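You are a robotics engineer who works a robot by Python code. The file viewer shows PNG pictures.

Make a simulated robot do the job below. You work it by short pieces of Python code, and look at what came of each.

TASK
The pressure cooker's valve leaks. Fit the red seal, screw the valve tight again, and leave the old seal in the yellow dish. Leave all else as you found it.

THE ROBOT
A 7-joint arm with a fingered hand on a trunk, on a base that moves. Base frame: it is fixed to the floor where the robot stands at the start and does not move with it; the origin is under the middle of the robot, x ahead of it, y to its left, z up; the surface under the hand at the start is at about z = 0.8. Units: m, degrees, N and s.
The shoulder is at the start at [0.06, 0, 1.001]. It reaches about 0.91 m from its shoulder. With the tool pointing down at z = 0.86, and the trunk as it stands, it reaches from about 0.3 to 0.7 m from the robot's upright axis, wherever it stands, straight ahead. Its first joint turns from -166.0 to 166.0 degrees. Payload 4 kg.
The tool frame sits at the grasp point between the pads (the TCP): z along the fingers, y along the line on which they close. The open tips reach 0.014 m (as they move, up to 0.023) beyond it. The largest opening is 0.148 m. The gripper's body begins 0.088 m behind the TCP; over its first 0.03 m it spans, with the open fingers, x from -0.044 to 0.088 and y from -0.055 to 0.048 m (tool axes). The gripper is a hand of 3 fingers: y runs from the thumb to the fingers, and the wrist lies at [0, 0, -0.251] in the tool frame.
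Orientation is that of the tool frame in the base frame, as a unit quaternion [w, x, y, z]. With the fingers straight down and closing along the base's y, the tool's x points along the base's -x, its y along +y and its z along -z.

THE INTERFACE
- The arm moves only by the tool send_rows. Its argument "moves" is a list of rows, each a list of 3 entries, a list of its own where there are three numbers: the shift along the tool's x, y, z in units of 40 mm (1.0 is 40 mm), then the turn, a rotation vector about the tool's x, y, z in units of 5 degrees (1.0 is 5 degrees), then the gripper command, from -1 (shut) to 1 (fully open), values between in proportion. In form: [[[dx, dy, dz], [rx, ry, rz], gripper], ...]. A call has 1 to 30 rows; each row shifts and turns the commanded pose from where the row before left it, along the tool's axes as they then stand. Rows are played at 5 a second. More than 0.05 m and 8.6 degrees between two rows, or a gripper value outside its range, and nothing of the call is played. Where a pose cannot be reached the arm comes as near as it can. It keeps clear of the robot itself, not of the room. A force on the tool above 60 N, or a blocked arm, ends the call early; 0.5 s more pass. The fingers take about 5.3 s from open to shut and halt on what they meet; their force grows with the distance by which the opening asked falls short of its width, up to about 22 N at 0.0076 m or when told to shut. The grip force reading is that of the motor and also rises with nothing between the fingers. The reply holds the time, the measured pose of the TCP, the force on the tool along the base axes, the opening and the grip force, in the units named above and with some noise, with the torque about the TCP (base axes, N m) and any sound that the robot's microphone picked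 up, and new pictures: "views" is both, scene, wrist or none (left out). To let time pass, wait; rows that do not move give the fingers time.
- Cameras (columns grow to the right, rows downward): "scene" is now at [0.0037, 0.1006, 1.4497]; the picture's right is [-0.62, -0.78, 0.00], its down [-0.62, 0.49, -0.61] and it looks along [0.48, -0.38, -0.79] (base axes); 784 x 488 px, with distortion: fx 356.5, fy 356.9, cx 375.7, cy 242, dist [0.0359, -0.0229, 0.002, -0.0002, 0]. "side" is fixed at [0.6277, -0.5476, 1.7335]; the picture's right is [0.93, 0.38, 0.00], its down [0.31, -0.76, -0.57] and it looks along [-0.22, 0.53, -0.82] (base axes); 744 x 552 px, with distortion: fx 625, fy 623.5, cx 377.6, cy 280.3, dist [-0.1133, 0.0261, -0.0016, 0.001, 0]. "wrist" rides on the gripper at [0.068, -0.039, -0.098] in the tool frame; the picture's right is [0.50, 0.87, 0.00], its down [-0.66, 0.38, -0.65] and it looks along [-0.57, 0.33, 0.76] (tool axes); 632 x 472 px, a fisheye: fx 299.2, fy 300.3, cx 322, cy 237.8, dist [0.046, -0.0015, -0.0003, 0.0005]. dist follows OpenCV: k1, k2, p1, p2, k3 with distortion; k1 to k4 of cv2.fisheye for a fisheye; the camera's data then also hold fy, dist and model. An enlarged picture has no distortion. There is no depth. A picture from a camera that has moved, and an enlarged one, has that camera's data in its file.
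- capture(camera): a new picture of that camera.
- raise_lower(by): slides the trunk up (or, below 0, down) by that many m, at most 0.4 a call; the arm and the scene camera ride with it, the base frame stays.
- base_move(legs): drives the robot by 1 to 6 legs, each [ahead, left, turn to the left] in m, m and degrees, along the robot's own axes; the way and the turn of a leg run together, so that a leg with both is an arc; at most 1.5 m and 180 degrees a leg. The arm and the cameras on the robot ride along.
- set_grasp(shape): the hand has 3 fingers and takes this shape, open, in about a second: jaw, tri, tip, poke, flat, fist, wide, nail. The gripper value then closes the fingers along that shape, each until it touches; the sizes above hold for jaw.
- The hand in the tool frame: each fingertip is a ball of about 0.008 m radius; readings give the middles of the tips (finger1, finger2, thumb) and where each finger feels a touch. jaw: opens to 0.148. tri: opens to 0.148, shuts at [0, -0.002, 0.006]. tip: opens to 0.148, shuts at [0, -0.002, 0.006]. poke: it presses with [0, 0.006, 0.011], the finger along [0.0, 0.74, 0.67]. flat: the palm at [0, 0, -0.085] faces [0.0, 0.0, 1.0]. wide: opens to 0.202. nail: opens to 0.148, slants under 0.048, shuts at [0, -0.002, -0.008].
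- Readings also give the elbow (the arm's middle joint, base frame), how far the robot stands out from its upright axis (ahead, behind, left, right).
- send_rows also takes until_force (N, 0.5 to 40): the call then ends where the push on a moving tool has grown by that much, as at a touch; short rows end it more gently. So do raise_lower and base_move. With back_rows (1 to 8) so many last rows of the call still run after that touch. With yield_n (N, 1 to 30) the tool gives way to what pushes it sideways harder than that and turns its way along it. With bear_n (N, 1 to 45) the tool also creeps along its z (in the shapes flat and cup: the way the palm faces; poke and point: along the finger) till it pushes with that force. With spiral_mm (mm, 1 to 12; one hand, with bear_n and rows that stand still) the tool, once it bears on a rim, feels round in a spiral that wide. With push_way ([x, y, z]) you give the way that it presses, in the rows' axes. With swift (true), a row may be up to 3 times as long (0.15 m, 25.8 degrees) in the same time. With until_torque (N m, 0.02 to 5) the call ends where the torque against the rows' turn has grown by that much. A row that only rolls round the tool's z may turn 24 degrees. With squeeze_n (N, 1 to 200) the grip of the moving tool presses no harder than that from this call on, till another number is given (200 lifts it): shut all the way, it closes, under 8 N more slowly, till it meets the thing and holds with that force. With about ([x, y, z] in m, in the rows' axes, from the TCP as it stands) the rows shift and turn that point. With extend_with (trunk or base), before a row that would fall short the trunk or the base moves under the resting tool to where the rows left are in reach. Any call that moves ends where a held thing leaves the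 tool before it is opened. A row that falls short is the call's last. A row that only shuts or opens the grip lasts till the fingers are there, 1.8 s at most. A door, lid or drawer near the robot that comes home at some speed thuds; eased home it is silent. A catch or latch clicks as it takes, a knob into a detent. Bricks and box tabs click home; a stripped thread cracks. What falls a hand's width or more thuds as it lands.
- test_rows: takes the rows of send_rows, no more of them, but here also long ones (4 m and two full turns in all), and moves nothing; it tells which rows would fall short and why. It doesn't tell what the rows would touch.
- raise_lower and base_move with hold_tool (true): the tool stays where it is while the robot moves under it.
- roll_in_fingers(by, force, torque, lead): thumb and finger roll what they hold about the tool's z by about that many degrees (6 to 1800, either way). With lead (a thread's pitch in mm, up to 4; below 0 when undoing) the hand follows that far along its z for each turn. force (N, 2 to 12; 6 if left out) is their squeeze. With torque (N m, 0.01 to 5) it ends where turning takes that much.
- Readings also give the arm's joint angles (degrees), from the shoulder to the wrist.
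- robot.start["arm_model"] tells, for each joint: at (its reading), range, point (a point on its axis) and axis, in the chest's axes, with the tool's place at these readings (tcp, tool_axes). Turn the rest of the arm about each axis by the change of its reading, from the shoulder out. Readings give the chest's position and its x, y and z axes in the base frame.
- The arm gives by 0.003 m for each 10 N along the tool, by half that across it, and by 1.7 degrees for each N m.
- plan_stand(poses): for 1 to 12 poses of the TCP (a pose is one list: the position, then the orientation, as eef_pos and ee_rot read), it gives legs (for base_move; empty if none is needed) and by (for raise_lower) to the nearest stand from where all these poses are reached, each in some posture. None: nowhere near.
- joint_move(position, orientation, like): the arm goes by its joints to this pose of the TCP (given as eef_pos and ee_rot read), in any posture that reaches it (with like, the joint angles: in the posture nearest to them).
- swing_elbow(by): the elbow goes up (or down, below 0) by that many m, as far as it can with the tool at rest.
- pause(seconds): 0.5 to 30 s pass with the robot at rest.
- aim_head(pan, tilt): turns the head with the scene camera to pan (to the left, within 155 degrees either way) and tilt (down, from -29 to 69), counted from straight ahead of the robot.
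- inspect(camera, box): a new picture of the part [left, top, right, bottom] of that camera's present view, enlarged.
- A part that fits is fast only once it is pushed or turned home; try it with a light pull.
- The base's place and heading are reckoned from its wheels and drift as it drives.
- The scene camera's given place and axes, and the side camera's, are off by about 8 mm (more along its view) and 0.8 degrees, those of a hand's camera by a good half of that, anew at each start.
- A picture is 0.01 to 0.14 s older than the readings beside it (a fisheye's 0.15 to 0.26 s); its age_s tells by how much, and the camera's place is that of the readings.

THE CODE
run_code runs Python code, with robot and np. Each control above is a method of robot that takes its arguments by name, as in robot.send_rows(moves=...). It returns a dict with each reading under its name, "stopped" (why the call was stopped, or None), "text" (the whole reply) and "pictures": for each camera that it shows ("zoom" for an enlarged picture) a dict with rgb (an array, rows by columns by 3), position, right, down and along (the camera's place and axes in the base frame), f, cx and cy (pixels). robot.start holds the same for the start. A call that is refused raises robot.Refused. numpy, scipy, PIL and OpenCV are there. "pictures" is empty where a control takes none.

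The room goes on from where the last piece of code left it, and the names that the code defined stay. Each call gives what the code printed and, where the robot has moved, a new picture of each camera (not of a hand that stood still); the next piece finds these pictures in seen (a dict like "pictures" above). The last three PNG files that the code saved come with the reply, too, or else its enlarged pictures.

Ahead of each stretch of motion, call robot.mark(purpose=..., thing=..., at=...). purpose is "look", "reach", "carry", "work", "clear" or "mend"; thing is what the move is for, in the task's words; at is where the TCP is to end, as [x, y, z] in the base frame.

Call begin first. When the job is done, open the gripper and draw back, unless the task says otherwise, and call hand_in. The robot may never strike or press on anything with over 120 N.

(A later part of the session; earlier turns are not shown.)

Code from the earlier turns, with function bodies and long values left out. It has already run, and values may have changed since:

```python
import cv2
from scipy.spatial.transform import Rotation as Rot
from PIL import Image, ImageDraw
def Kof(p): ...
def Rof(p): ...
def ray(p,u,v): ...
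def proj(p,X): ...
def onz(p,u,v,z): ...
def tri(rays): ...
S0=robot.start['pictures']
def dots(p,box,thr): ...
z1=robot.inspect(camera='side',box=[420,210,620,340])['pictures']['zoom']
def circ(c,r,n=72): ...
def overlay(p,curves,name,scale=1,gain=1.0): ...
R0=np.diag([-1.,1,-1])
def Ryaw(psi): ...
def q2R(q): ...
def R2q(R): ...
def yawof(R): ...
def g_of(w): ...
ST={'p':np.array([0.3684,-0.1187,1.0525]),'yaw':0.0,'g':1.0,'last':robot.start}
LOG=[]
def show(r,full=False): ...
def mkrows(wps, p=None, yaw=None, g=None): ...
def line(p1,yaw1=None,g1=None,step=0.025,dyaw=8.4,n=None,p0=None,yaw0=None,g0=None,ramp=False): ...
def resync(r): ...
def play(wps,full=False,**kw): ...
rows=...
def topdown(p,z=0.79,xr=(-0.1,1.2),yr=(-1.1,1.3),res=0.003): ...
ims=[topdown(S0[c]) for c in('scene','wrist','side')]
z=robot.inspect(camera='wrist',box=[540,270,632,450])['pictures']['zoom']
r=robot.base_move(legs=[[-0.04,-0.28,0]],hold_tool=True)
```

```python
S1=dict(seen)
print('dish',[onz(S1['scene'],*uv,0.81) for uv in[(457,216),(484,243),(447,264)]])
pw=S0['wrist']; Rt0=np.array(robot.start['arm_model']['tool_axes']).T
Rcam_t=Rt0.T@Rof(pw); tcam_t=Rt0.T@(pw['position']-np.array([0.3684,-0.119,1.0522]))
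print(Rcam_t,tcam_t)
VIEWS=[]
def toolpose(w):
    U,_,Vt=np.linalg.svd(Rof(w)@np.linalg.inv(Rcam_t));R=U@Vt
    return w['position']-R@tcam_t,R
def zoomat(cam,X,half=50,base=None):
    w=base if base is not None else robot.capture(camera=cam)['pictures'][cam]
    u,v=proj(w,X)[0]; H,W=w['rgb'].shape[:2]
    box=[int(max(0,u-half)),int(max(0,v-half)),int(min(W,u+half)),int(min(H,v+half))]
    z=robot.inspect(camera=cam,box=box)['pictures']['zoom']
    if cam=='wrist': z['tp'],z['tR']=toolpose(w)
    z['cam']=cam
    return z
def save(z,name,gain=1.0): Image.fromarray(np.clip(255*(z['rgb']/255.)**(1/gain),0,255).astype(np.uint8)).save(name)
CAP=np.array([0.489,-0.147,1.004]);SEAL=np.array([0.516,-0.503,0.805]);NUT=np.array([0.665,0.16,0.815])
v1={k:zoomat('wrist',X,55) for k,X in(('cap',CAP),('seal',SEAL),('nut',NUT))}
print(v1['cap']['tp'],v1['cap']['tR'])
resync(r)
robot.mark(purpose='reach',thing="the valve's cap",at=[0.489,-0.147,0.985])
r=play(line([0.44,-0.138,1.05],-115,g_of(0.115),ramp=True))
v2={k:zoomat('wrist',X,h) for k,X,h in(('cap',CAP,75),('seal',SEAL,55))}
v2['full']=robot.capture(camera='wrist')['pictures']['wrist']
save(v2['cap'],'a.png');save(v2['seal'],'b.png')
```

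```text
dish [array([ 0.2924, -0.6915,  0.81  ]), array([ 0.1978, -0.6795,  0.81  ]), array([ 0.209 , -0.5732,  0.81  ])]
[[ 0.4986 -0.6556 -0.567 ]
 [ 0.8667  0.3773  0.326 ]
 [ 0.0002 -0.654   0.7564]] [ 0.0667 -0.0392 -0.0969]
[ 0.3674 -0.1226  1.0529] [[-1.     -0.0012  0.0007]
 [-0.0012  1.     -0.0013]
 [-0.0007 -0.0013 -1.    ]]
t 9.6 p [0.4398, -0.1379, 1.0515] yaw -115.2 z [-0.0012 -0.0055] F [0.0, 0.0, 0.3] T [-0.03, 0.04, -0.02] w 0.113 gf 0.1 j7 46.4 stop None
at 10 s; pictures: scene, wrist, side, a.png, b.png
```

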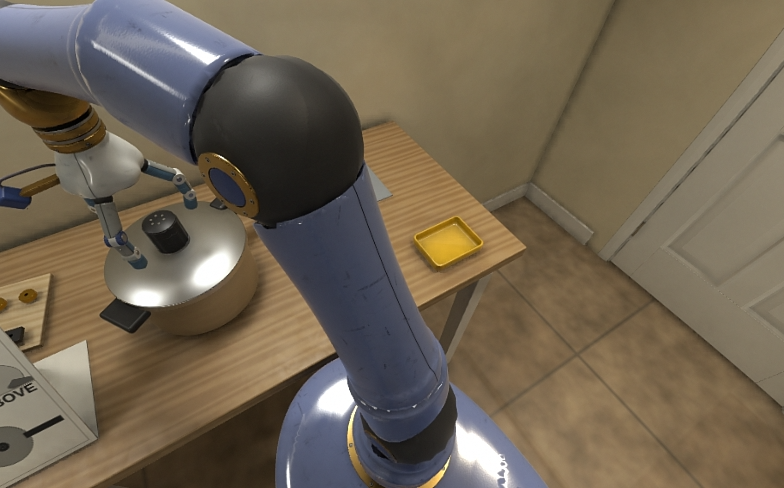

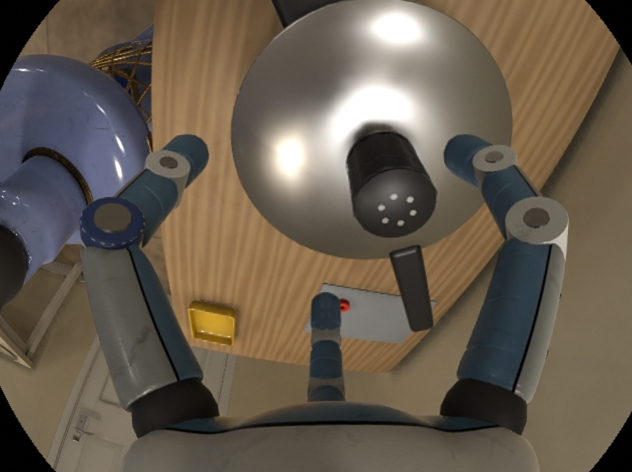

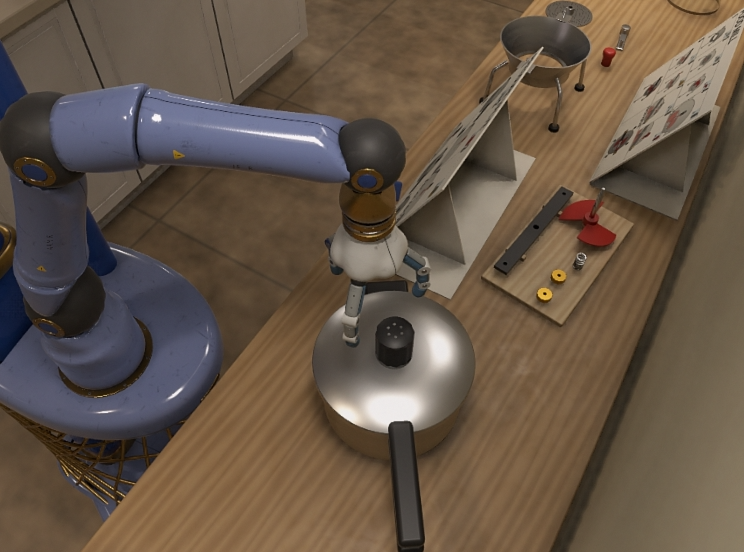

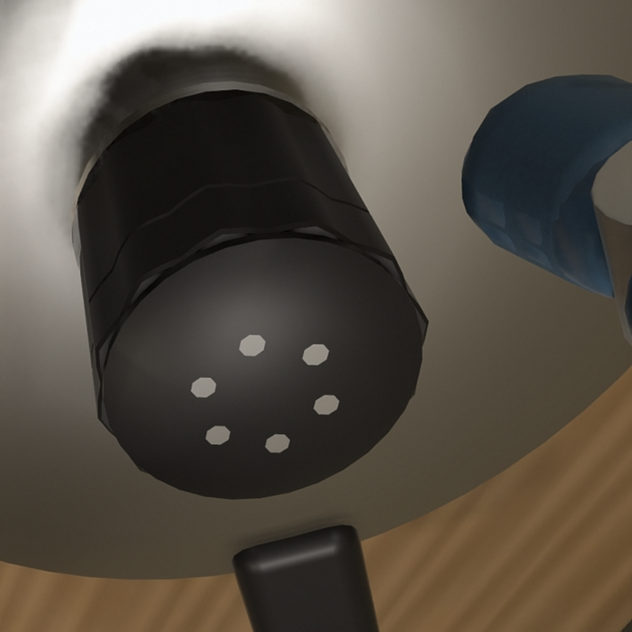

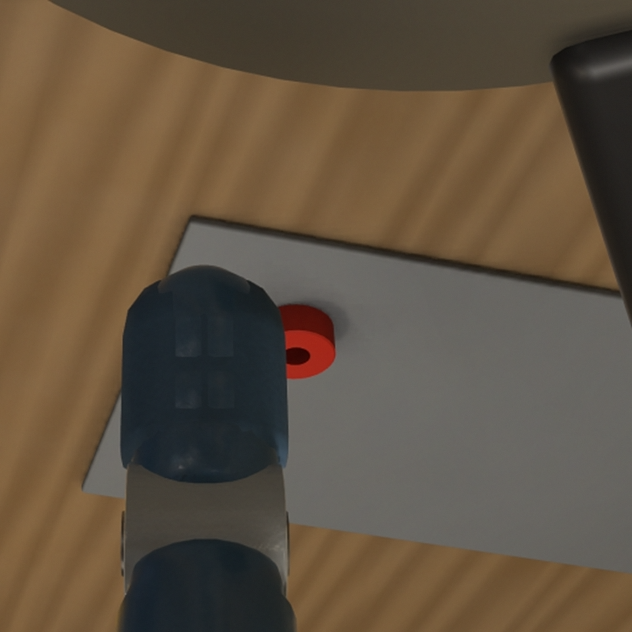

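```python
for i in range(5):
    r=robot.capture(camera='wrist'); w=r['pictures']['wrist']
    print(w['position'],w['right'],w['along'],{k:v for k,v in r.items() if k not in('pictures','text')})
print(r['text'])
print(S1['wrist']['position'],S1['wrist']['along'],v1['cap']['position'])
print(ST['last']['text'])
```

```text
[ 0.4345 -0.0581  1.1477] [ 0.9965  0.0843 -0.0014] [ 0.0545 -0.6555 -0.7531] {'stopped': None, 'taken': ''}
[ 0.4345 -0.0581  1.1477] [ 0.9965  0.0843 -0.0014] [ 0.0545 -0.6555 -0.7531] {'stopped': None, 'taken': ''}
[ 0.4345 -0.0581  1.1477] [ 0.9965  0.0843 -0.0014] [ 0.0545 -0.6555 -0.7531] {'stopped': None, 'taken': ''}
[ 0.4345 -0.0581  1.1477] [ 0.9965  0.0843 -0.0014] [ 0.0545 -0.6555 -0.7531] {'stopped': None, 'taken': ''}
[ 0.4345 -0.0581  1.1477] [ 0.9965  0.0843 -0.0014] [ 0.0545 -0.6555 -0.7531] {'stopped': None, 'taken': ''}
taken
[ 0.3007 -0.1617  1.1498] [ 0.5672  0.3257 -0.7565] [ 0.3007 -0.1617  1.1498]
time_s: 9.6
eef_pos: [0.4398, -0.1379, 1.0515]
ee_rot: [0.002, 0.844, 0.536, -0.002]
contact_force: [0.0, 0.0, 0.3]
ft_torque: [-0.03, 0.04, -0.02]
gripper_width: 0.113
grip_force: 0.1
shape: jaw
fingertips: [[0.0573, 0.0333, 0.0058], [-0.0573, 0.0325, 0.0056], [0.0, -0.0663, 0.0063]]
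joint angles: [-12.2, 14.6, 8.9, 84.8, -2.5, 80.9, 46.4]
elbow: [0.1371, -0.2511, 1.3169]
joints allow a turn about the tool's z of: [130.0, -260.0]
trunk travel left (down, up): [-0.436, 0.154]
robot x, y, heading: [-0.0441, -0.282, -0.1]
stands out: [0.553, 0.333, 0.326, 0.322]
chest position: [-0.0397, -0.2839, 1.0007]
chest axes: [[1.0, -0.0005, 0.0], [0.0005, 1.0, 0.0], [0.0, 0.0, 1.0]]
head pan, tilt: [-38.4, 52.3]
at 10 s; pictures: none, as the robot has not moved
```

```python
DISH=np.array([0.25,-0.63,0.81])
v2['dish']=zoomat('wrist',DISH,50)
v2['sdish']=zoomat('scene',DISH,50); v2['scap']=zoomat('scene',CAP,40); v2['sidecap']=zoomat('side',CAP-[0,0,.02],45)
def capdots(z,X=None,rad=0.014):
    X=CAP if X is None else X
    u,v=proj(z,X)[0]; s=z['f']*rad/np.linalg.norm(X-z['position'])*1.45
    g=z['rgb'].astype(float).mean(2)
    k=int(s*0.55)|1
    th=cv2.morphologyEx(cv2.GaussianBlur(g,(0,0),0.8),cv2.MORPH_TOPHAT,cv2.getStructuringElement(cv2.MORPH_ELLIPSE,(k,k)))
    yy,xx=np.mgrid[:g.shape[0],:g.shape[1]]
    m=(xx-u)**2+(yy-v)**2<s*s
    t=np.percentile(th[(xx-u)**2+(yy-v)**2<s*s*.5],99)*0.5
    n,l,st,ce=cv2.connectedComponentsWithStats(((th>t)).astype(np.uint8))
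    out=[(ce[i],st[i,4]) for i in range(1,n) if st[i,4]>12 and m[int(ce[i][1]),int(ce[i][0])] and st[i,4]>0.55*st[i,2]*st[i,3] and max(st[i,2:4])<2.2*min(st[i,2:4])]
    return np.array([o[0] for o in out]),[int(o[1]) for o in out]
for z in (v1['cap'],v2['cap'],v2['scap'],v2['sidecap']): print(capdots(z))
print(tri([ray(z,*capdots(z)[0].mean(0)) for z in (v1['cap'],v2['cap'])]))
r=play(line([0.489,-0.147,1.035],-232,g_of(0.085),ramp=True))
v3={k:zoomat('wrist',X,h) for k,X,h in(('cap',CAP,75),('dish',DISH,55))}
v3['full']=robot.capture(camera='wrist')['pictures']['wrist']
save(v3['cap'],'a.png');save(v3['dish'],'b.png');save(v2['dish'],'c.png')
print(capdots(v3['cap']))
print(r['text'])
```

```text
(array([[360.2695, 181.2769],
       [309.3295, 261.375 ],
       [378.3567, 263.8977],
       [287.4481, 299.2463],
       [421.9027, 303.8784],
       [332.6419, 337.4839],
       [398.0712, 339.6019]]), [1499, 352, 342, 337, 329, 310, 309])
(array([[251.7669, 344.9277],
       [315.2682, 354.0682],
       [203.0601, 387.0104],
       [325.9295, 404.3003],
       [217.4306, 434.728 ],
       [277.0653, 442.9318]]), [429, 425, 383, 383, 353, 352])
(array([[408.7241, 215.2328],
       [370.1074, 217.5702],
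       [419.3393, 238.375 ],
       [341.4409, 243.0551],
       [390.9224, 264.1293],
       [351.7395, 266.4874]]), [116, 121, 112, 127, 116, 119])
(array([[373.6468, 183.8308],
       [414.5587, 201.    ],
       [336.6256, 205.5911],
       [418.8197, 240.0874],
       [340.1518, 244.5812],
       [381.4971, 261.7778]]), [201, 179, 203, 183, 191, 171])
(array([ 0.4832, -0.1494,  1.0096]), [np.float64(0.004034975592152043), np.float64(0.004034975592152107)])
t 12.9 p [0.4882, -0.1466, 1.035] yaw 128.2 z [-0.0009  0.0027] F [-0.8, 0.9, -0.4] T [0.01, 0.03, 0.04] w 0.0844 gf 0.0 j7 155.5 stop None
(array([[238.9788, 280.9567],
       [361.3401, 324.191 ],
       [439.1406, 339.3234],
       [307.2539, 374.235 ],
       [457.6689, 402.3379],
       [330.5497, 434.4165],
       [403.3203, 447.5438]]), [2356, 644, 640, 583, 586, 533, 537])
time_s: 12.9
eef_pos: [0.4882, -0.1466, 1.035]
ee_rot: [-0.001, 0.899, -0.437, -0.001]
contact_force: [-0.8, 0.9, -0.4]
ft_torque: [0.01, 0.03, 0.04]
gripper_width: 0.0844
grip_force: 0.0
shape: jaw
fingertips: [[0.0429, 0.025, 0.0059], [-0.0429, 0.0245, 0.0057], [-0.0003, -0.0509, 0.0064]]
joint angles: [-22.6, 22.7, -9.2, 76.2, 3.8, 81.5, 155.5]
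elbow: [0.1759, -0.225, 1.2973]
joints allow a turn about the tool's z of: [20.0, -360.0]
trunk travel left (down, up): [-0.436, 0.154]
robot x, y, heading: [-0.0441, -0.282, -0.1]
stands out: [0.63, 0.333, 0.326, 0.322]
chest position: [-0.0397, -0.2838, 1.0007]
chest axes: [[1.0, -0.0005, 0.0], [0.0005, 1.0, -0.0001], [0.0, 0.0001, 1.0]]
head pan, tilt: [-38.4, 52.3]
at 13 s; pictures: scene, wrist, side, a.png, b.png, c.png
```

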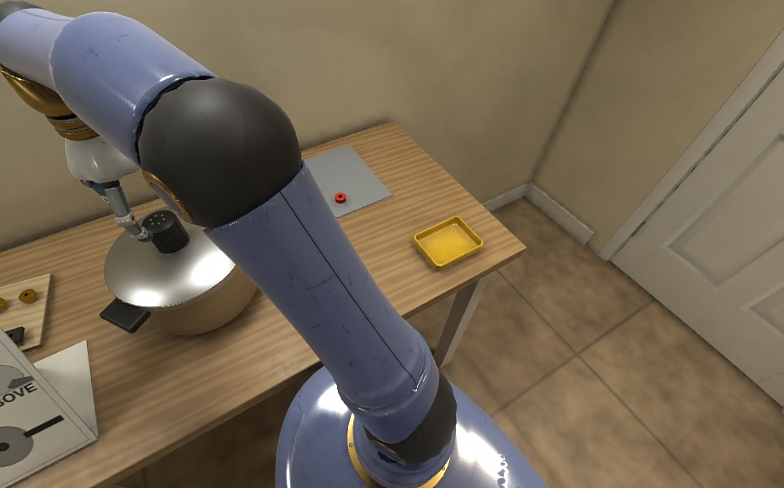

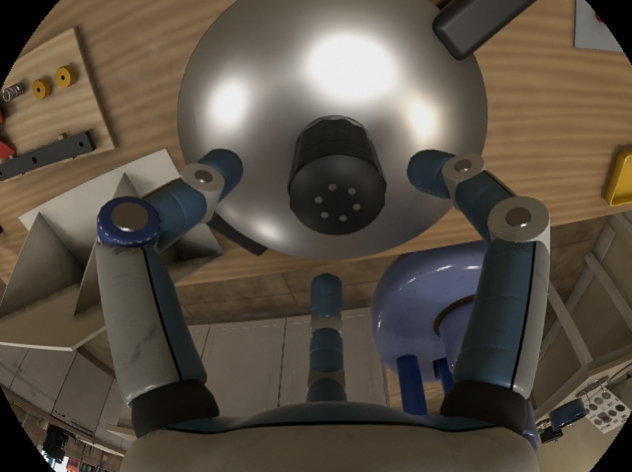

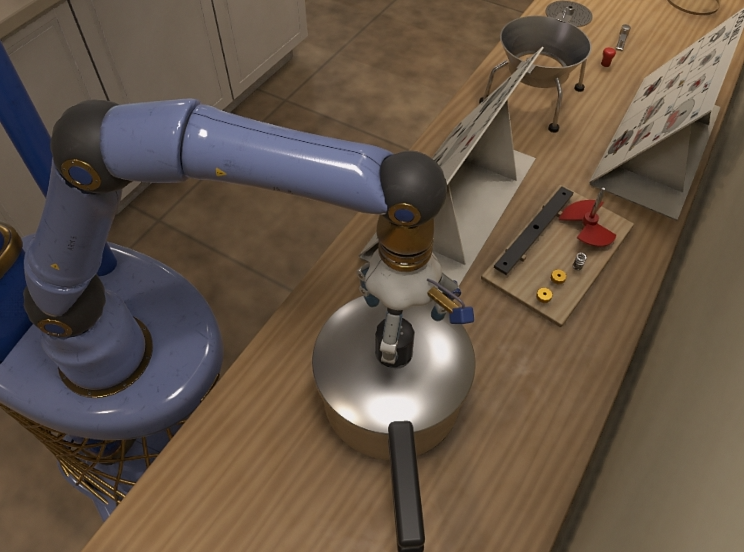

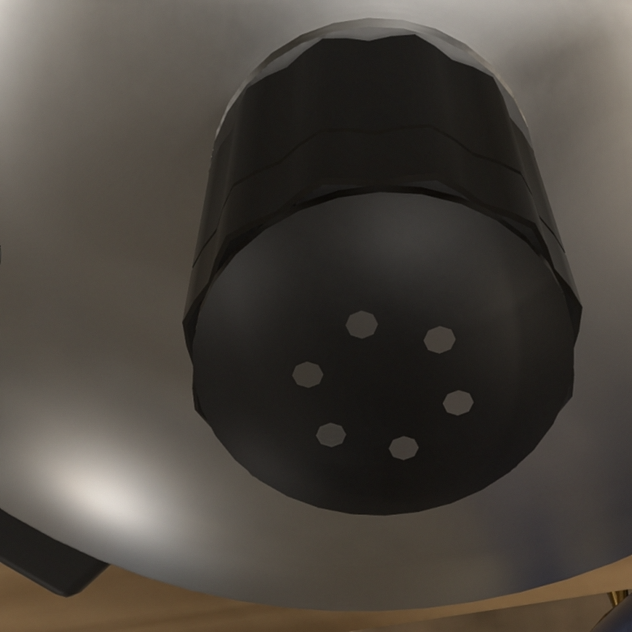

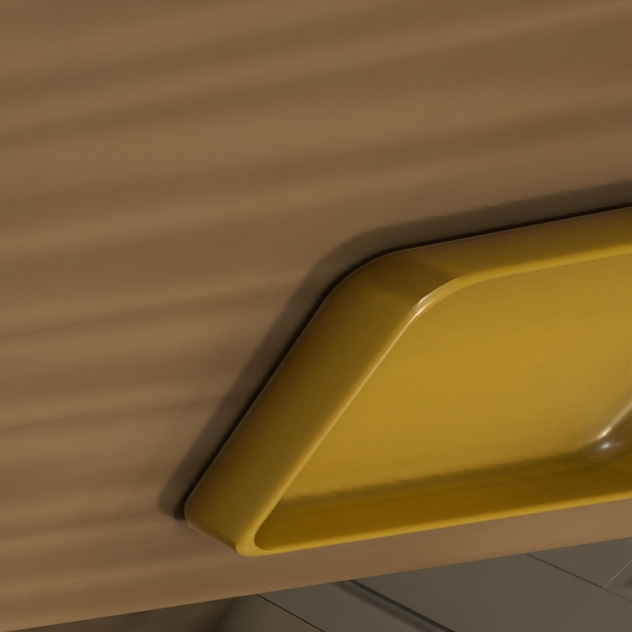

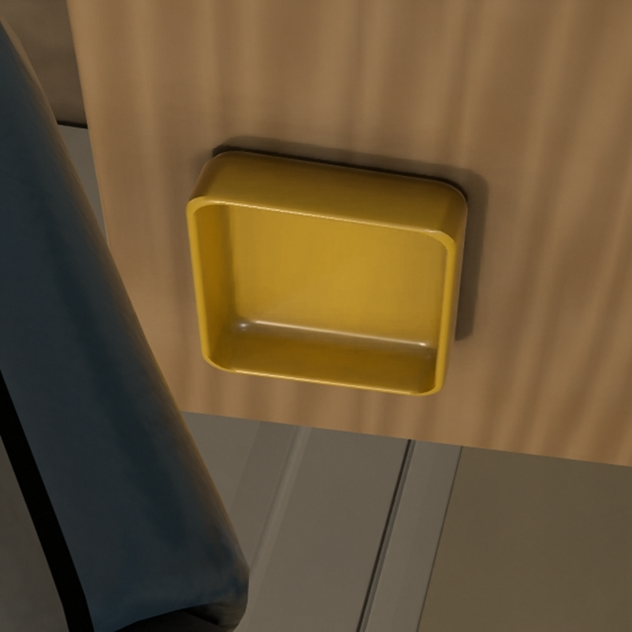

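```python
v3['nut']=zoomat('wrist',np.array([0.63,0.17,0.815]),70)
v3['seal']=zoomat('wrist',np.array([0.49,-0.47,0.80]),40)
v3['sseal']=zoomat('scene',np.array([0.53,-0.55,0.80]),55)
v3['snut']=zoomat('scene',np.array([0.63,0.17,0.815]),50)
def mont(zs,name,gain=1.0):
    H=max(z['rgb'].shape[0] for z in zs)
    im=np.hstack([np.pad(z['rgb'],((0,H-z['rgb'].shape[0]),(0,0),(0,0))) for z in zs])
    Image.fromarray(np.clip(255*(im/255.)**(1/gain),0,255).astype(np.uint8)).save(name)
mont([v1['nut'],v3['nut']],'a.png');mont([v1['seal'],v3['seal']],'b.png');mont([v3['sseal'],v3['snut']],'c.png')
```

```text
at 13 s; pictures: a.png, b.png, c.png
```

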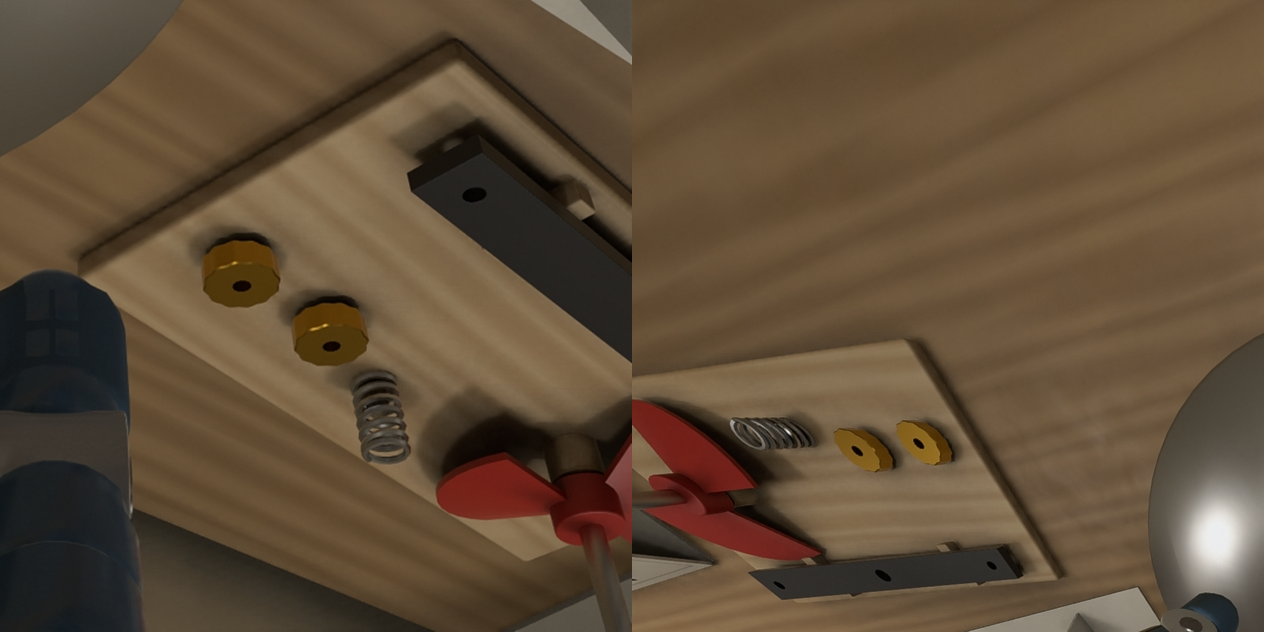

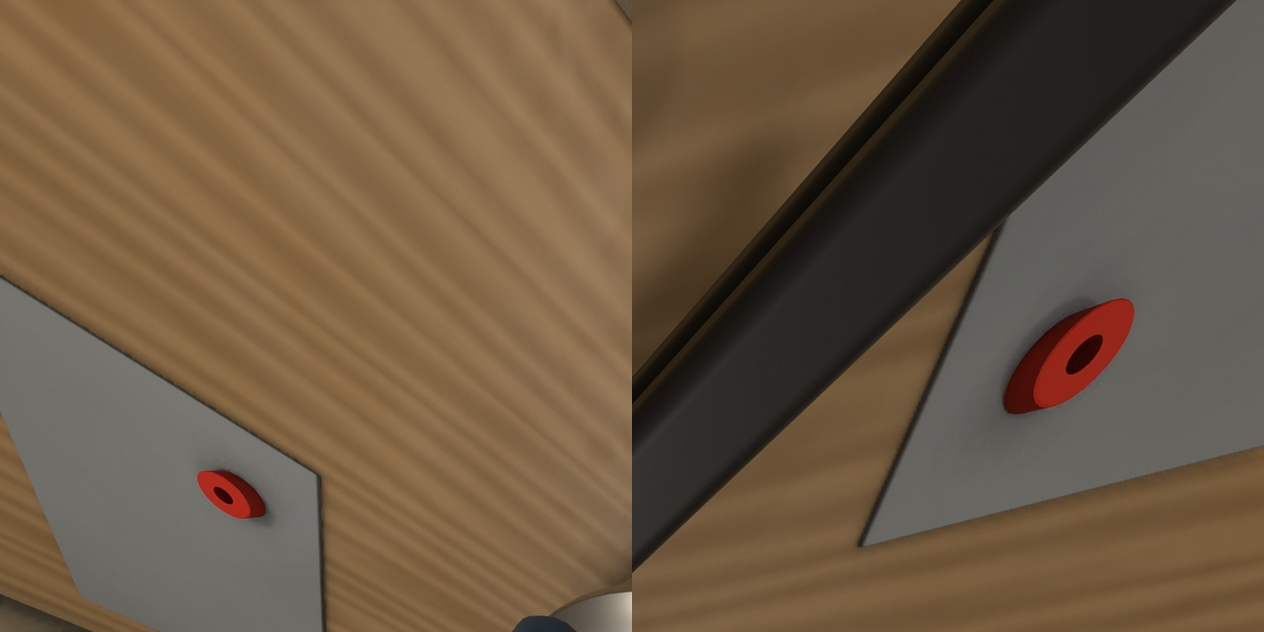

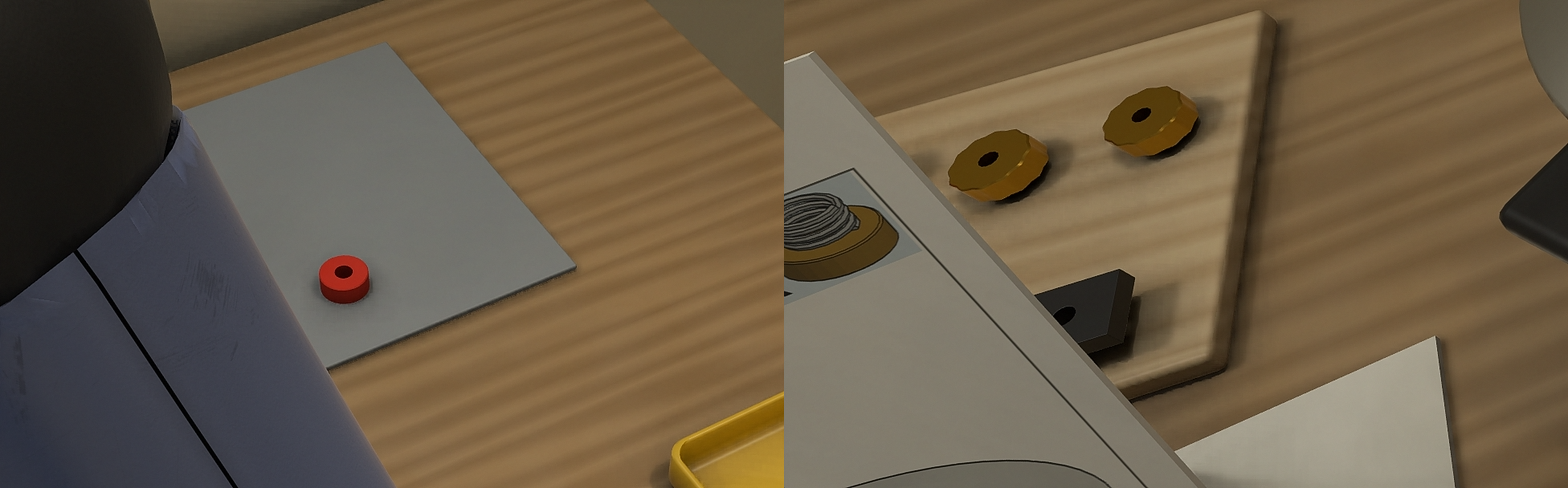

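```python
from scipy.optimize import least_squares
tcam_t=np.array([0.068,-0.039,-0.098])
for i,v in enumerate((v1,v2,v3)):
    for k,z in v.items():
        if z.get('cam')=='wrist': z['tp']=z['position']-z['tR']@tcam_t; z['vid']=i
print(v1['cap']['tp'],v2['cap']['tp'],v3['cap']['tp'])
z1['cam']='side'
def refine_dark(z,u,v,r=14):
    g=z['rgb'].astype(float).max(2); x0,y0=int(u-r),int(v-r); s=cv2.GaussianBlur(g,(0,0),0.7)[y0:y0+2*r+1,x0:x0+2*r+1]
    t=(s[r-2:r+3,r-2:r+3].min()+np.median(s))/2
    n,l,st,ce=cv2.connectedComponentsWithStats((s<t).astype(np.uint8)); k=l[r,r]
    c=ce[k]+[x0,y0]
    return tuple(c) if k>0 and np.hypot(c[0]-u,c[1]-v)<2.5 else (u,v)
OBS=[]
def add(n,z,u,v,ref=False):
    if ref: u,v=refine_dark(z,u,v)
    OBS.append((n,z,u,v))
add('n1',v1['nut'],241,285.5,1);add('n2',v1['nut'],331,346,1);add('h1',v1['nut'],474,194,1)
add('n1',v3['nut'],918.5-632,443.5,1);add('n2',v3['nut'],857-632,452,1);add('h1',v3['nut'],991.5-632,565,1);add('h2',v3['nut'],883-632,575,1)
add('n1',v3['snut'],1141-784,114.5,1);add('n2',v3['snut'],988-784,159,1)
add('n1',z1,459,345,1);add('n2',z1,512,276.5,1);add('h1',z1,312,233,1);add('h2',z1,426,98,1)
add('cc',z1,111,364);add('cc',v3['snut'],1436-784,336);add('cc',v3['nut'],1138-632,587.5)
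add('seal',v1['seal'],223,495,1);add('seal',v3['seal'],1084-632,354.5);add('seal',v2['seal'],296,355.5);add('seal',v3['sseal'],343.5,271.5,1)
add('m1',v1['seal'],317,476);add('m1',v3['seal'],862-632,546);add('m1',v2['seal'],191,218)
add('m2',v2['seal'],81,489);add('m2',v3['sseal'],576,266)
# cap dots
capv=[v1['cap'],v2['cap'],v3['cap'],v2['scap'],v2['sidecap']]
D=[]
for z in capv:
    d,a=capdots(z); d=d[np.array(a)<1000]; P=np.array([onz(z,*q,1.004) for q in d]); c=P.mean(0)
    ang=np.degrees(np.arctan2(P[:,1]-c[1],P[:,0]-c[0])); print(c,np.sort(ang%360).round(1),np.linalg.norm(P-c,axis=1).mean())
    D.append((d,ang))
a0=np.degrees(np.angle(np.exp(6j*np.radians(D[2][1])).mean()))/6
for z,(d,ang) in zip(capv,D):
    for q,a in zip(d,ang): add('d%d'%(int(round((a-a0)/60))%6),z,*q)
CAL={'wrist':np.zeros(6),'scene':np.zeros(6),'side':np.zeros(6)}
def corr(z,cal=None,extra=None):
    cal=CAL if cal is None else cal; c=cal[z['cam']]; q=dict(z)
    if z['cam']=='wrist':
        dt=z['tR']@c[:3]; dr=z['tR']@c[3:]
        if extra is not None: dt=dt+extra[:3]+np.cross(extra[3:],z['tR']@tcam_t); dr=dr+extra[3:]
    else: dt,dr=c[:3],c[3:]
    M=Rot.from_rotvec(dr).as_matrix()@Rof(z)
    q['position']=z['position']+dt;q['right'],q['down'],q['along']=M.T
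    return q
def bundle(fixed={},verbose=True):
    names=sorted(set(o[0] for o in OBS)); nv=1+max(o[1].get('vid',0) for o in OBS)
    P0=np.array([tri([ray(z,u,v) for n,z,u,v in OBS if n==k])[0] for k in names])
    def un(x): return {'wrist':x[:6],'scene':x[6:12],'side':x[12:18]},x[18:18+6*nv].reshape(nv,6),dict(zip(names,x[18+6*nv:].reshape(-1,3)))
    def res(x):
        cal,ex,P=un(x); out=[]; cache={}
        for n,z,u,v in OBS:
            if id(z) not in cache: cache[id(z)]=corr(z,cal,ex[z['vid']] if 'vid' in z else None)
            out+=list((proj(cache[id(z)],P[n])[0]-[u,v])/(1.0 if n[0] in 'dnhs' else 2.0))
        out+=list(x[:6]/np.array([.003]*3+[.006]*3))+list(x[6:12]/np.array([.008]*3+[.012]*3))+list(x[12:18]/np.array([.008]*3+[.012]*3))
        out+=list((ex/np.array([.0004]*3+[.0012]*3)).ravel())
        for k,(val,s) in fixed.items(): out+=list((P[k]-val)/s)
        return np.array(out)
    s=least_squares(res,np.r_[np.zeros(18+6*nv),P0.ravel()],x_scale=0.001)
    sd=np.sqrt(np.diag(np.linalg.inv(s.jac.T@s.jac)))
    cal,ex,P=un(s.x); cs,_,Ps=un(sd)
    if verbose:
        print('cost',s.cost,len(s.fun)-len(s.x))
        for k in cal: print(k,cal[k],cs[k])
        print(ex)
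        for k in P: print(k,P[k],Ps[k])
    return cal,P
CAL,PT=bundle()
print('cap',np.mean([PT['d%d'%i] for i in range(6)],0),a0)
```

```text
[ 0.3687 -0.1227  1.0518] [ 0.4409 -0.1367  1.0501] [ 0.4896 -0.1472  1.0338]
[ 0.4891 -0.1456  1.004 ] [ 57.1 117.1 177.2 237.  297.  357.3] 0.01022237943321923
[ 0.4884 -0.1576  1.004 ] [ 55.6 115.7 175.4 235.5 295.6 355.3] 0.010269953877348512
[ 0.4783 -0.1516  1.004 ] [ 55.6 115.8 175.7 235.6 295.8 355.7] 0.010154972121875919
[ 0.4946 -0.1444  1.004 ] [ 56.4 116.6 176.8 236.2 296.6 356.9] 0.010199711302728625
[ 0.4889 -0.1445  1.004 ] [ 55.9 116.2 176.3 235.9 296.3 356. ] 0.01003114905861771
cost 43.41431229657097 68
wrist [ 0.0024 -0.0043  0.0008  0.0047  0.0022 -0.0014] [0.0007 0.0006 0.0027 0.001  0.0012 0.0039]
scene [ 0.001  -0.0085  0.0003 -0.0018  0.0104  0.0059] [0.0029 0.0022 0.0033 0.0013 0.0022 0.0043]
side [-0.0099 -0.0174  0.0058  0.0087 -0.0092 -0.0004] [0.0039 0.0032 0.0055 0.003  0.0048 0.0047]
[[ 0.0003 -0.0001  0.     -0.001   0.0016 -0.0041]
 [-0.0001  0.0003 -0.0004 -0.001  -0.0015  0.0039]
 [-0.0001 -0.0002  0.0004  0.0016  0.0001  0.0003]]
cc [0.514  0.0717 0.7866] [0.0014 0.0017 0.0042]
d0 [ 0.4945 -0.1517  1.0042] [0.0005 0.0004 0.003 ]
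d1 [ 0.49   -0.1427  1.0042] [0.0004 0.0003 0.003 ]
d2 [ 0.48   -0.1421  1.0041] [0.0004 0.0003 0.003 ]
d3 [ 0.4744 -0.1505  1.0042] [0.0004 0.0003 0.003 ]
d4 [ 0.4788 -0.1595  1.0043] [0.0004 0.0003 0.003 ]
d5 [ 0.4888 -0.1601  1.0043] [0.0004 0.0004 0.003 ]
h1 [0.5867 0.1716 0.8107] [0.0016 0.0023 0.0039]
h2 [0.6196 0.2801 0.8128] [0.0021 0.0043 0.0048]
m1 [ 0.4702 -0.4625  0.7981] [0.0014 0.0025 0.0041]
m2 [ 0.4419 -0.6248  0.8012] [0.0021 0.0037 0.0042]
n1 [0.6725 0.1355 0.8075] [0.0019 0.0021 0.0039]
n2 [0.6879 0.1876 0.8067] [0.0021 0.0025 0.004 ]
seal [ 0.5113 -0.5124  0.8132] [0.0016 0.0025 0.0038]
cap [ 0.4844 -0.1511  1.0042] -4.302627930168791
at 13 s; pictures: none, as the robot has not moved
```

```python
w1=line([0.4842,-0.151,1.015],g1=g_of(0.078),n=2)
w2=line([0.4842,-0.151,0.984],g1=g_of(0.068),p0=[0.4842,-0.151,1.015],g0=g_of(0.078),n=3,ramp=True)
r=play(w1+w2)
v4={k:zoomat('wrist',X,h) for k,X,h in(('cap',np.array([0.4844,-0.151,1.004]),95),('nut',np.array([0.63,0.17,0.815]),70),('seal',PT['seal'],40))}
for z in v4.values(): z['vid']=3
print(v4['cap']['tp'])
CAP=np.array([0.4844,-0.151,1.004])
print(capdots(corr(v4['cap'])))
save(v4['cap'],'a.png',1.5);mont([v4['nut'],v4['seal']],'b.png')
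```

```text
t 14.3 p [0.4838, -0.1494, 0.9838] yaw 128.3 z [-0.0036  0.0017] F [0.5, 0.2, 0.6] T [-0.02, 0.01, -0.03] w 0.0676 gf 0.1 j7 154.7 stop None
[ 0.4846 -0.15    0.9815]
(array([[308.9606, 261.7084],
       [392.0395, 273.8799],
       [255.1472, 306.5526],
       [413.5323, 328.5812],
       [283.1906, 357.8565],
       [358.864 , 367.9379]]), [559, 583, 523, 511, 425, 419])
at 14 s; pictures: scene, wrist, side, a.png, b.png
```

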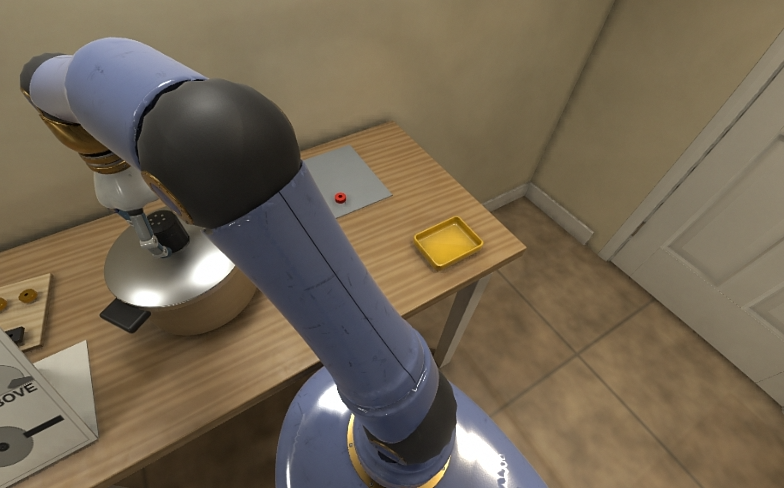

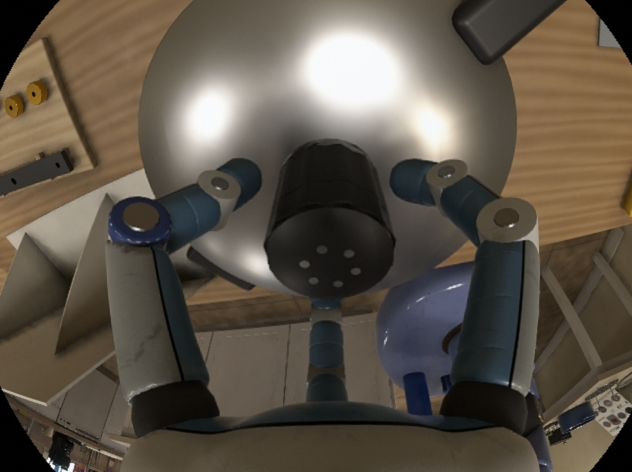

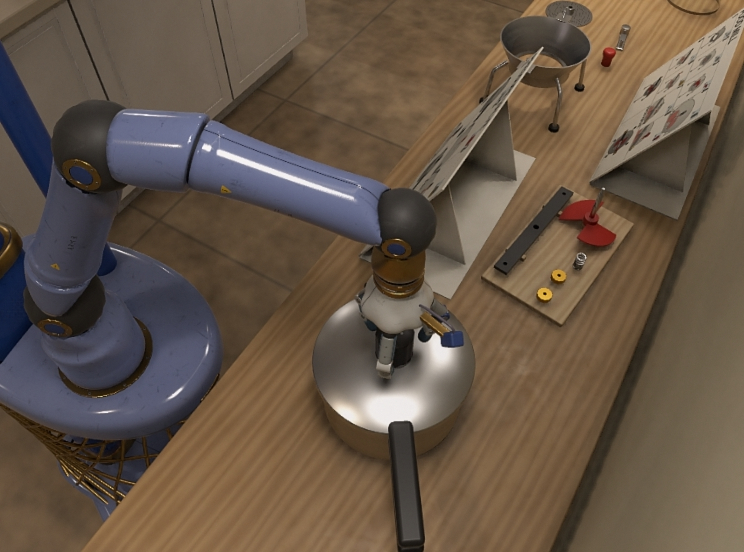

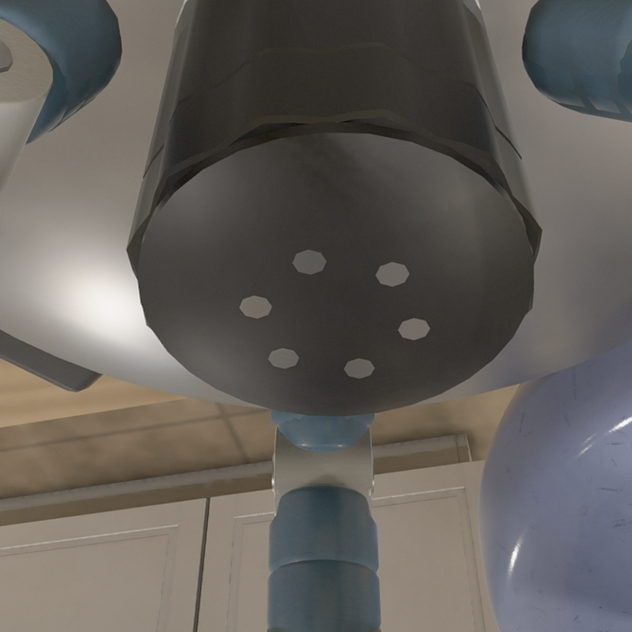

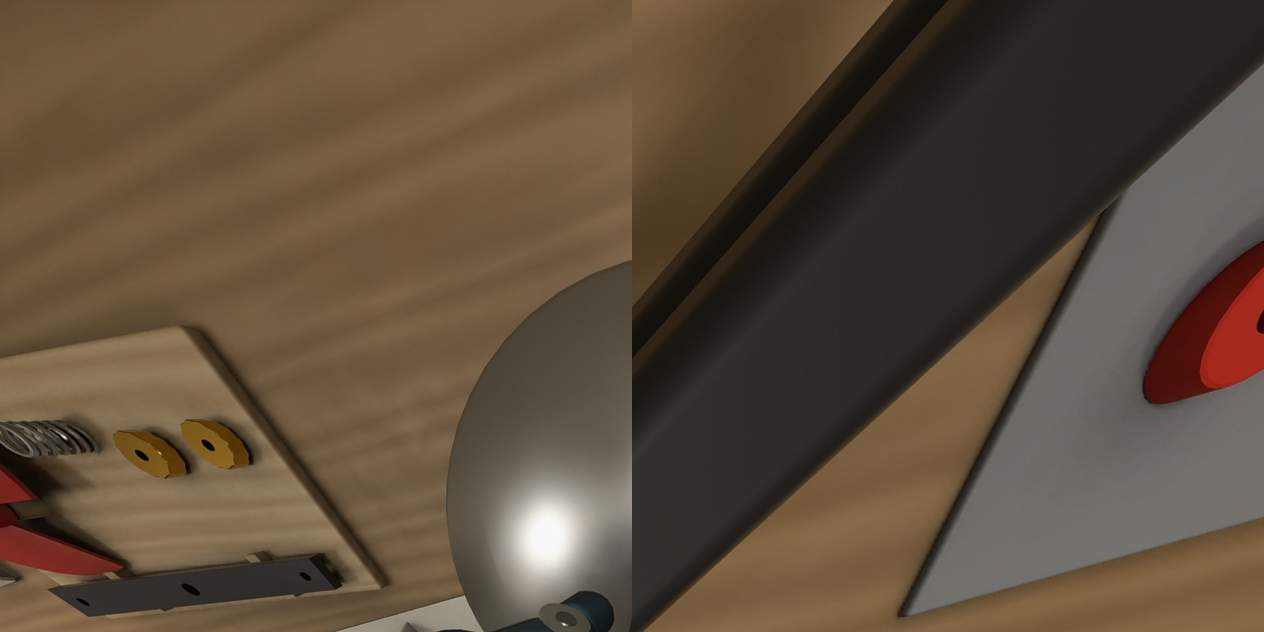

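```python
z=v4['cap'];d,a=capdots(corr(z));P=np.array([onz(corr(z),*q,1.004) for q in d]);c=P.mean(0)
for q,p_ in zip(d,P):
    a=np.degrees(np.arctan2(p_[1]-c[1],p_[0]-c[0])); add('d%d'%(int(round((a-a0)/60))%6),z,*q)
add('n1',v4['nut'],208.5,445,1);add('n2',v4['nut'],142,455,1);add('h1',v4['nut'],305,576,1);add('h2',v4['nut'],191,589,1);add('cc',v4['nut'],469,594)
add('m1',v4['seal'],905-632,615)
CAL,PT=bundle()
CAP=np.mean([PT['d%d'%i] for i in range(6)],0);print('cap',CAP)
def cap_pose(z,X=None,rd=0.0101):
    zc=corr(z);d,a=capdots(zc,X); a=np.array(a); d=d[(a<1.6*np.median(a))&(a>0.55*np.median(a))]
    X=CAP if X is None else X
    P=np.array([onz(zc,*q,X[2]) for q in d]);c=P.mean(0)
    ang=np.arctan2(P[:,1]-c[1],P[:,0]-c[0]);b=np.angle(np.exp(6j*ang).mean())/6;k=np.round((ang-b)/(np.pi/3))
    def res(x):
        L=np.stack([rd*np.cos(k*np.pi/3+x[3]),rd*np.sin(k*np.pi/3+x[3]),0*k],1)@Rot.from_rotvec([x[4],x[5],0]).as_matrix().T
        return (proj(zc,L+x[:3])-d).ravel()
    s=least_squares(res,np.r_[c,b,0,0],x_scale=0.001)
    return dict(n=len(d),c=s.x[:3],ang=np.degrees(s.x[3]).round(1),tilt=np.degrees(s.x[4:]).round(1),rms=np.sqrt(np.mean(s.fun**2)).round(2),intool=(z['tR'].T@(s.x[:3]-z['tp'])) if 'tR' in z else None)
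for z in (v1['cap'],v2['cap'],v3['cap'],v4['cap']): print(cap_pose(z))
```

```text
cost 131.32875937919556 92
wrist [ 0.0045 -0.0055  0.0019  0.0042  0.004  -0.0009] [0.0006 0.0006 0.0027 0.0009 0.0011 0.0038]
scene [-0.008  -0.0067  0.0063 -0.0049  0.0125  0.0026] [0.0025 0.0022 0.0032 0.0013 0.002  0.0042]
side [-0.0017 -0.0213  0.0074  0.0093 -0.0053  0.0063] [0.0037 0.0028 0.0052 0.0029 0.0045 0.0045]
[[-0.0001  0.0003 -0.0002 -0.0015  0.0021 -0.0036]
 [-0.0002 -0.0002 -0.0004 -0.0009 -0.0022  0.0051]
 [ 0.0003  0.0001 -0.0011  0.0012  0.0024  0.0069]
 [ 0.0001 -0.0001  0.0016  0.0011 -0.0018 -0.0083]]
cc [0.5131 0.0737 0.7799] [0.0012 0.0014 0.0037]
d0 [ 0.4959 -0.1522  0.9995] [0.0004 0.0003 0.0029]
d1 [ 0.4913 -0.143   0.9995] [0.0003 0.0003 0.0029]
d2 [ 0.4811 -0.1424  0.9994] [0.0003 0.0003 0.0029]
d3 [ 0.4754 -0.1509  0.9994] [0.0003 0.0003 0.0029]
d4 [ 0.48   -0.1601  0.9995] [0.0003 0.0003 0.0029]
d5 [ 0.4902 -0.1607  0.9996] [0.0003 0.0003 0.0029]
h1 [0.586  0.1735 0.8059] [0.0014 0.0019 0.0035]
h2 [0.6184 0.2851 0.8058] [0.0019 0.0033 0.0039]
m1 [ 0.473  -0.4746  0.7836] [0.0014 0.0021 0.0037]
m2 [ 0.4429 -0.6384  0.7897] [0.0021 0.0033 0.0039]
n1 [0.6728 0.1375 0.8023] [0.0016 0.0018 0.0035]
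n2 [0.688  0.1898 0.8018] [0.0018 0.0021 0.0035]
seal [ 0.5143 -0.5231  0.8022] [0.0016 0.002  0.0035]
cap [ 0.4857 -0.1515  0.9995]
{'n': 6, 'c': array([ 0.482 , -0.1516,  1.0029]), 'ang': np.float64(-2.7), 'tilt': array([-0. ,  0.2]), 'rms': np.float64(0.05), 'intool': array([-0.1133, -0.029 ,  0.049 ])}
{'n': 6, 'c': array([ 0.4843, -0.149 ,  1.0034]), 'ang': np.float64(-4.4), 'tilt': array([ 0.1, -0.2]), 'rms': np.float64(0.04), 'intool': array([0.0075, 0.0445, 0.0467])}
{'n': 6, 'c': array([ 0.4864, -0.1519,  1.002 ]), 'ang': np.float64(-4.2), 'tilt': array([-0.2,  0. ]), 'rms': np.float64(0.04), 'intool': array([0.0018, 0.0055, 0.0318])}
{'n': 6, 'c': array([ 0.4858, -0.1515,  0.998 ]), 'ang': np.float64(-2.8), 'tilt': array([-0.2, -0.1]), 'rms': np.float64(0.04), 'intool': array([ 0.0019, -0.0001, -0.0165])}
at 14 s; pictures: none, as the robot has not moved
```

```python
import time
time.sleep(1)
z=zoomat('wrist',CAP,95);print(z['age_s'],z['tp'],v4['cap']['age_s'],v4['cap']['tp'],v3['cap']['age_s'],v2['cap']['age_s'],v1['cap']['age_s'])
print(cap_pose(z))
```

```text
0.241 [ 0.4846 -0.15    0.9815] 0.241 [ 0.4846 -0.15    0.9815] 0.253 0.241 0.231
{'n': 6, 'c': array([ 0.4859, -0.1515,  0.998 ]), 'ang': np.float64(-2.8), 'tilt': array([-0.2, -0.2]), 'rms': np.float64(0.04), 'intool': array([ 0.0019, -0.0001, -0.0164])}
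at 14 s; pictures: 079_zoom.png
```

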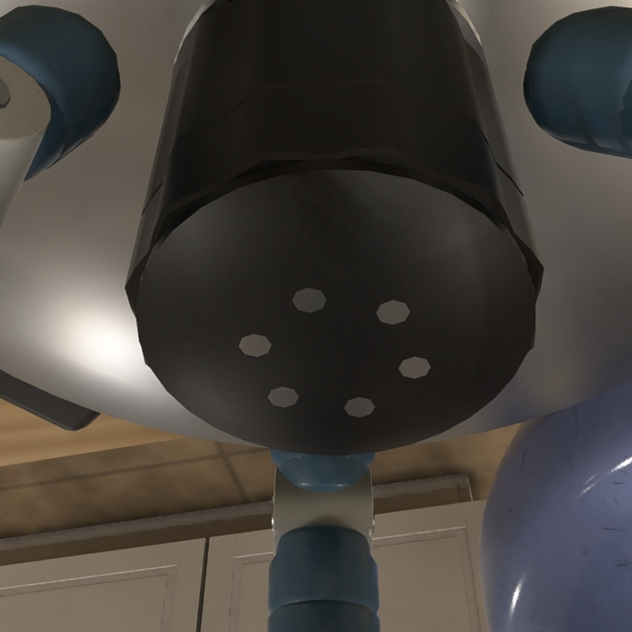

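```python
def still(n,g=None): return [(ST['p'].copy(),ST['yaw'],ST['g'] if g is None else g)]*n
r=play(still(2,g_of(0.061)))
z=zoomat('wrist',CAP,95);print(z['tp'],cap_pose(z))
v5={'cap':z,'nut':zoomat('wrist',np.array([0.63,0.17,0.815]),70),'seal':zoomat('wrist',PT['seal'],40)}
for z in v5.values(): z['vid']=4
mont([v5['nut'],v5['seal']],'b.png')
print(r['text'])
```

```text
t 15.2 p [0.4838, -0.1494, 0.9842] yaw 128.3 z [-0.0036  0.0017] F [1.6, 0.7, -0.1] T [-0.01, -0.02, -0.02] w 0.0603 gf 0.1 j7 154.7 stop None
[ 0.4847 -0.15    0.9819] {'n': 6, 'c': array([ 0.4864, -0.1509,  1.0024]), 'ang': np.float64(-2.7), 'tilt': array([-0.3, -0.1]), 'rms': np.float64(0.06), 'intool': array([ 0.0017, -0.0008, -0.0204])}
time_s: 15.2
eef_pos: [0.4838, -0.1494, 0.9842]
ee_rot: [0.0, 0.9, -0.436, -0.002]
contact_force: [1.6, 0.7, -0.1]
mean force: [-0.07, 0.45, 0.32]
ft_torque: [-0.01, -0.02, -0.02]
gripper_width: 0.0603
grip_force: 0.1
shape: jaw
fingertips: [[0.0329, 0.0189, 0.0061], [-0.0336, 0.0193, 0.0056], [0.0002, -0.0388, 0.0068]]
joint angles: [-22.8, 22.7, -9.3, 85.2, 3.9, 72.5, 154.7]
elbow: [0.1745, -0.2251, 1.2963]
joints allow a turn about the tool's z of: [20.0, -360.0]
trunk travel left (down, up): [-0.436, 0.154]
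robot x, y, heading: [-0.0441, -0.282, -0.1]
stands out: [0.626, 0.333, 0.326, 0.322]
chest position: [-0.0397, -0.2838, 1.0007]
chest axes: [[1.0, -0.0005, -0.0001], [0.0005, 1.0, -0.0001], [0.0001, 0.0001, 1.0]]
head pan, tilt: [-38.4, 52.3]
at 15 s; pictures: scene, wrist, side, b.png
```

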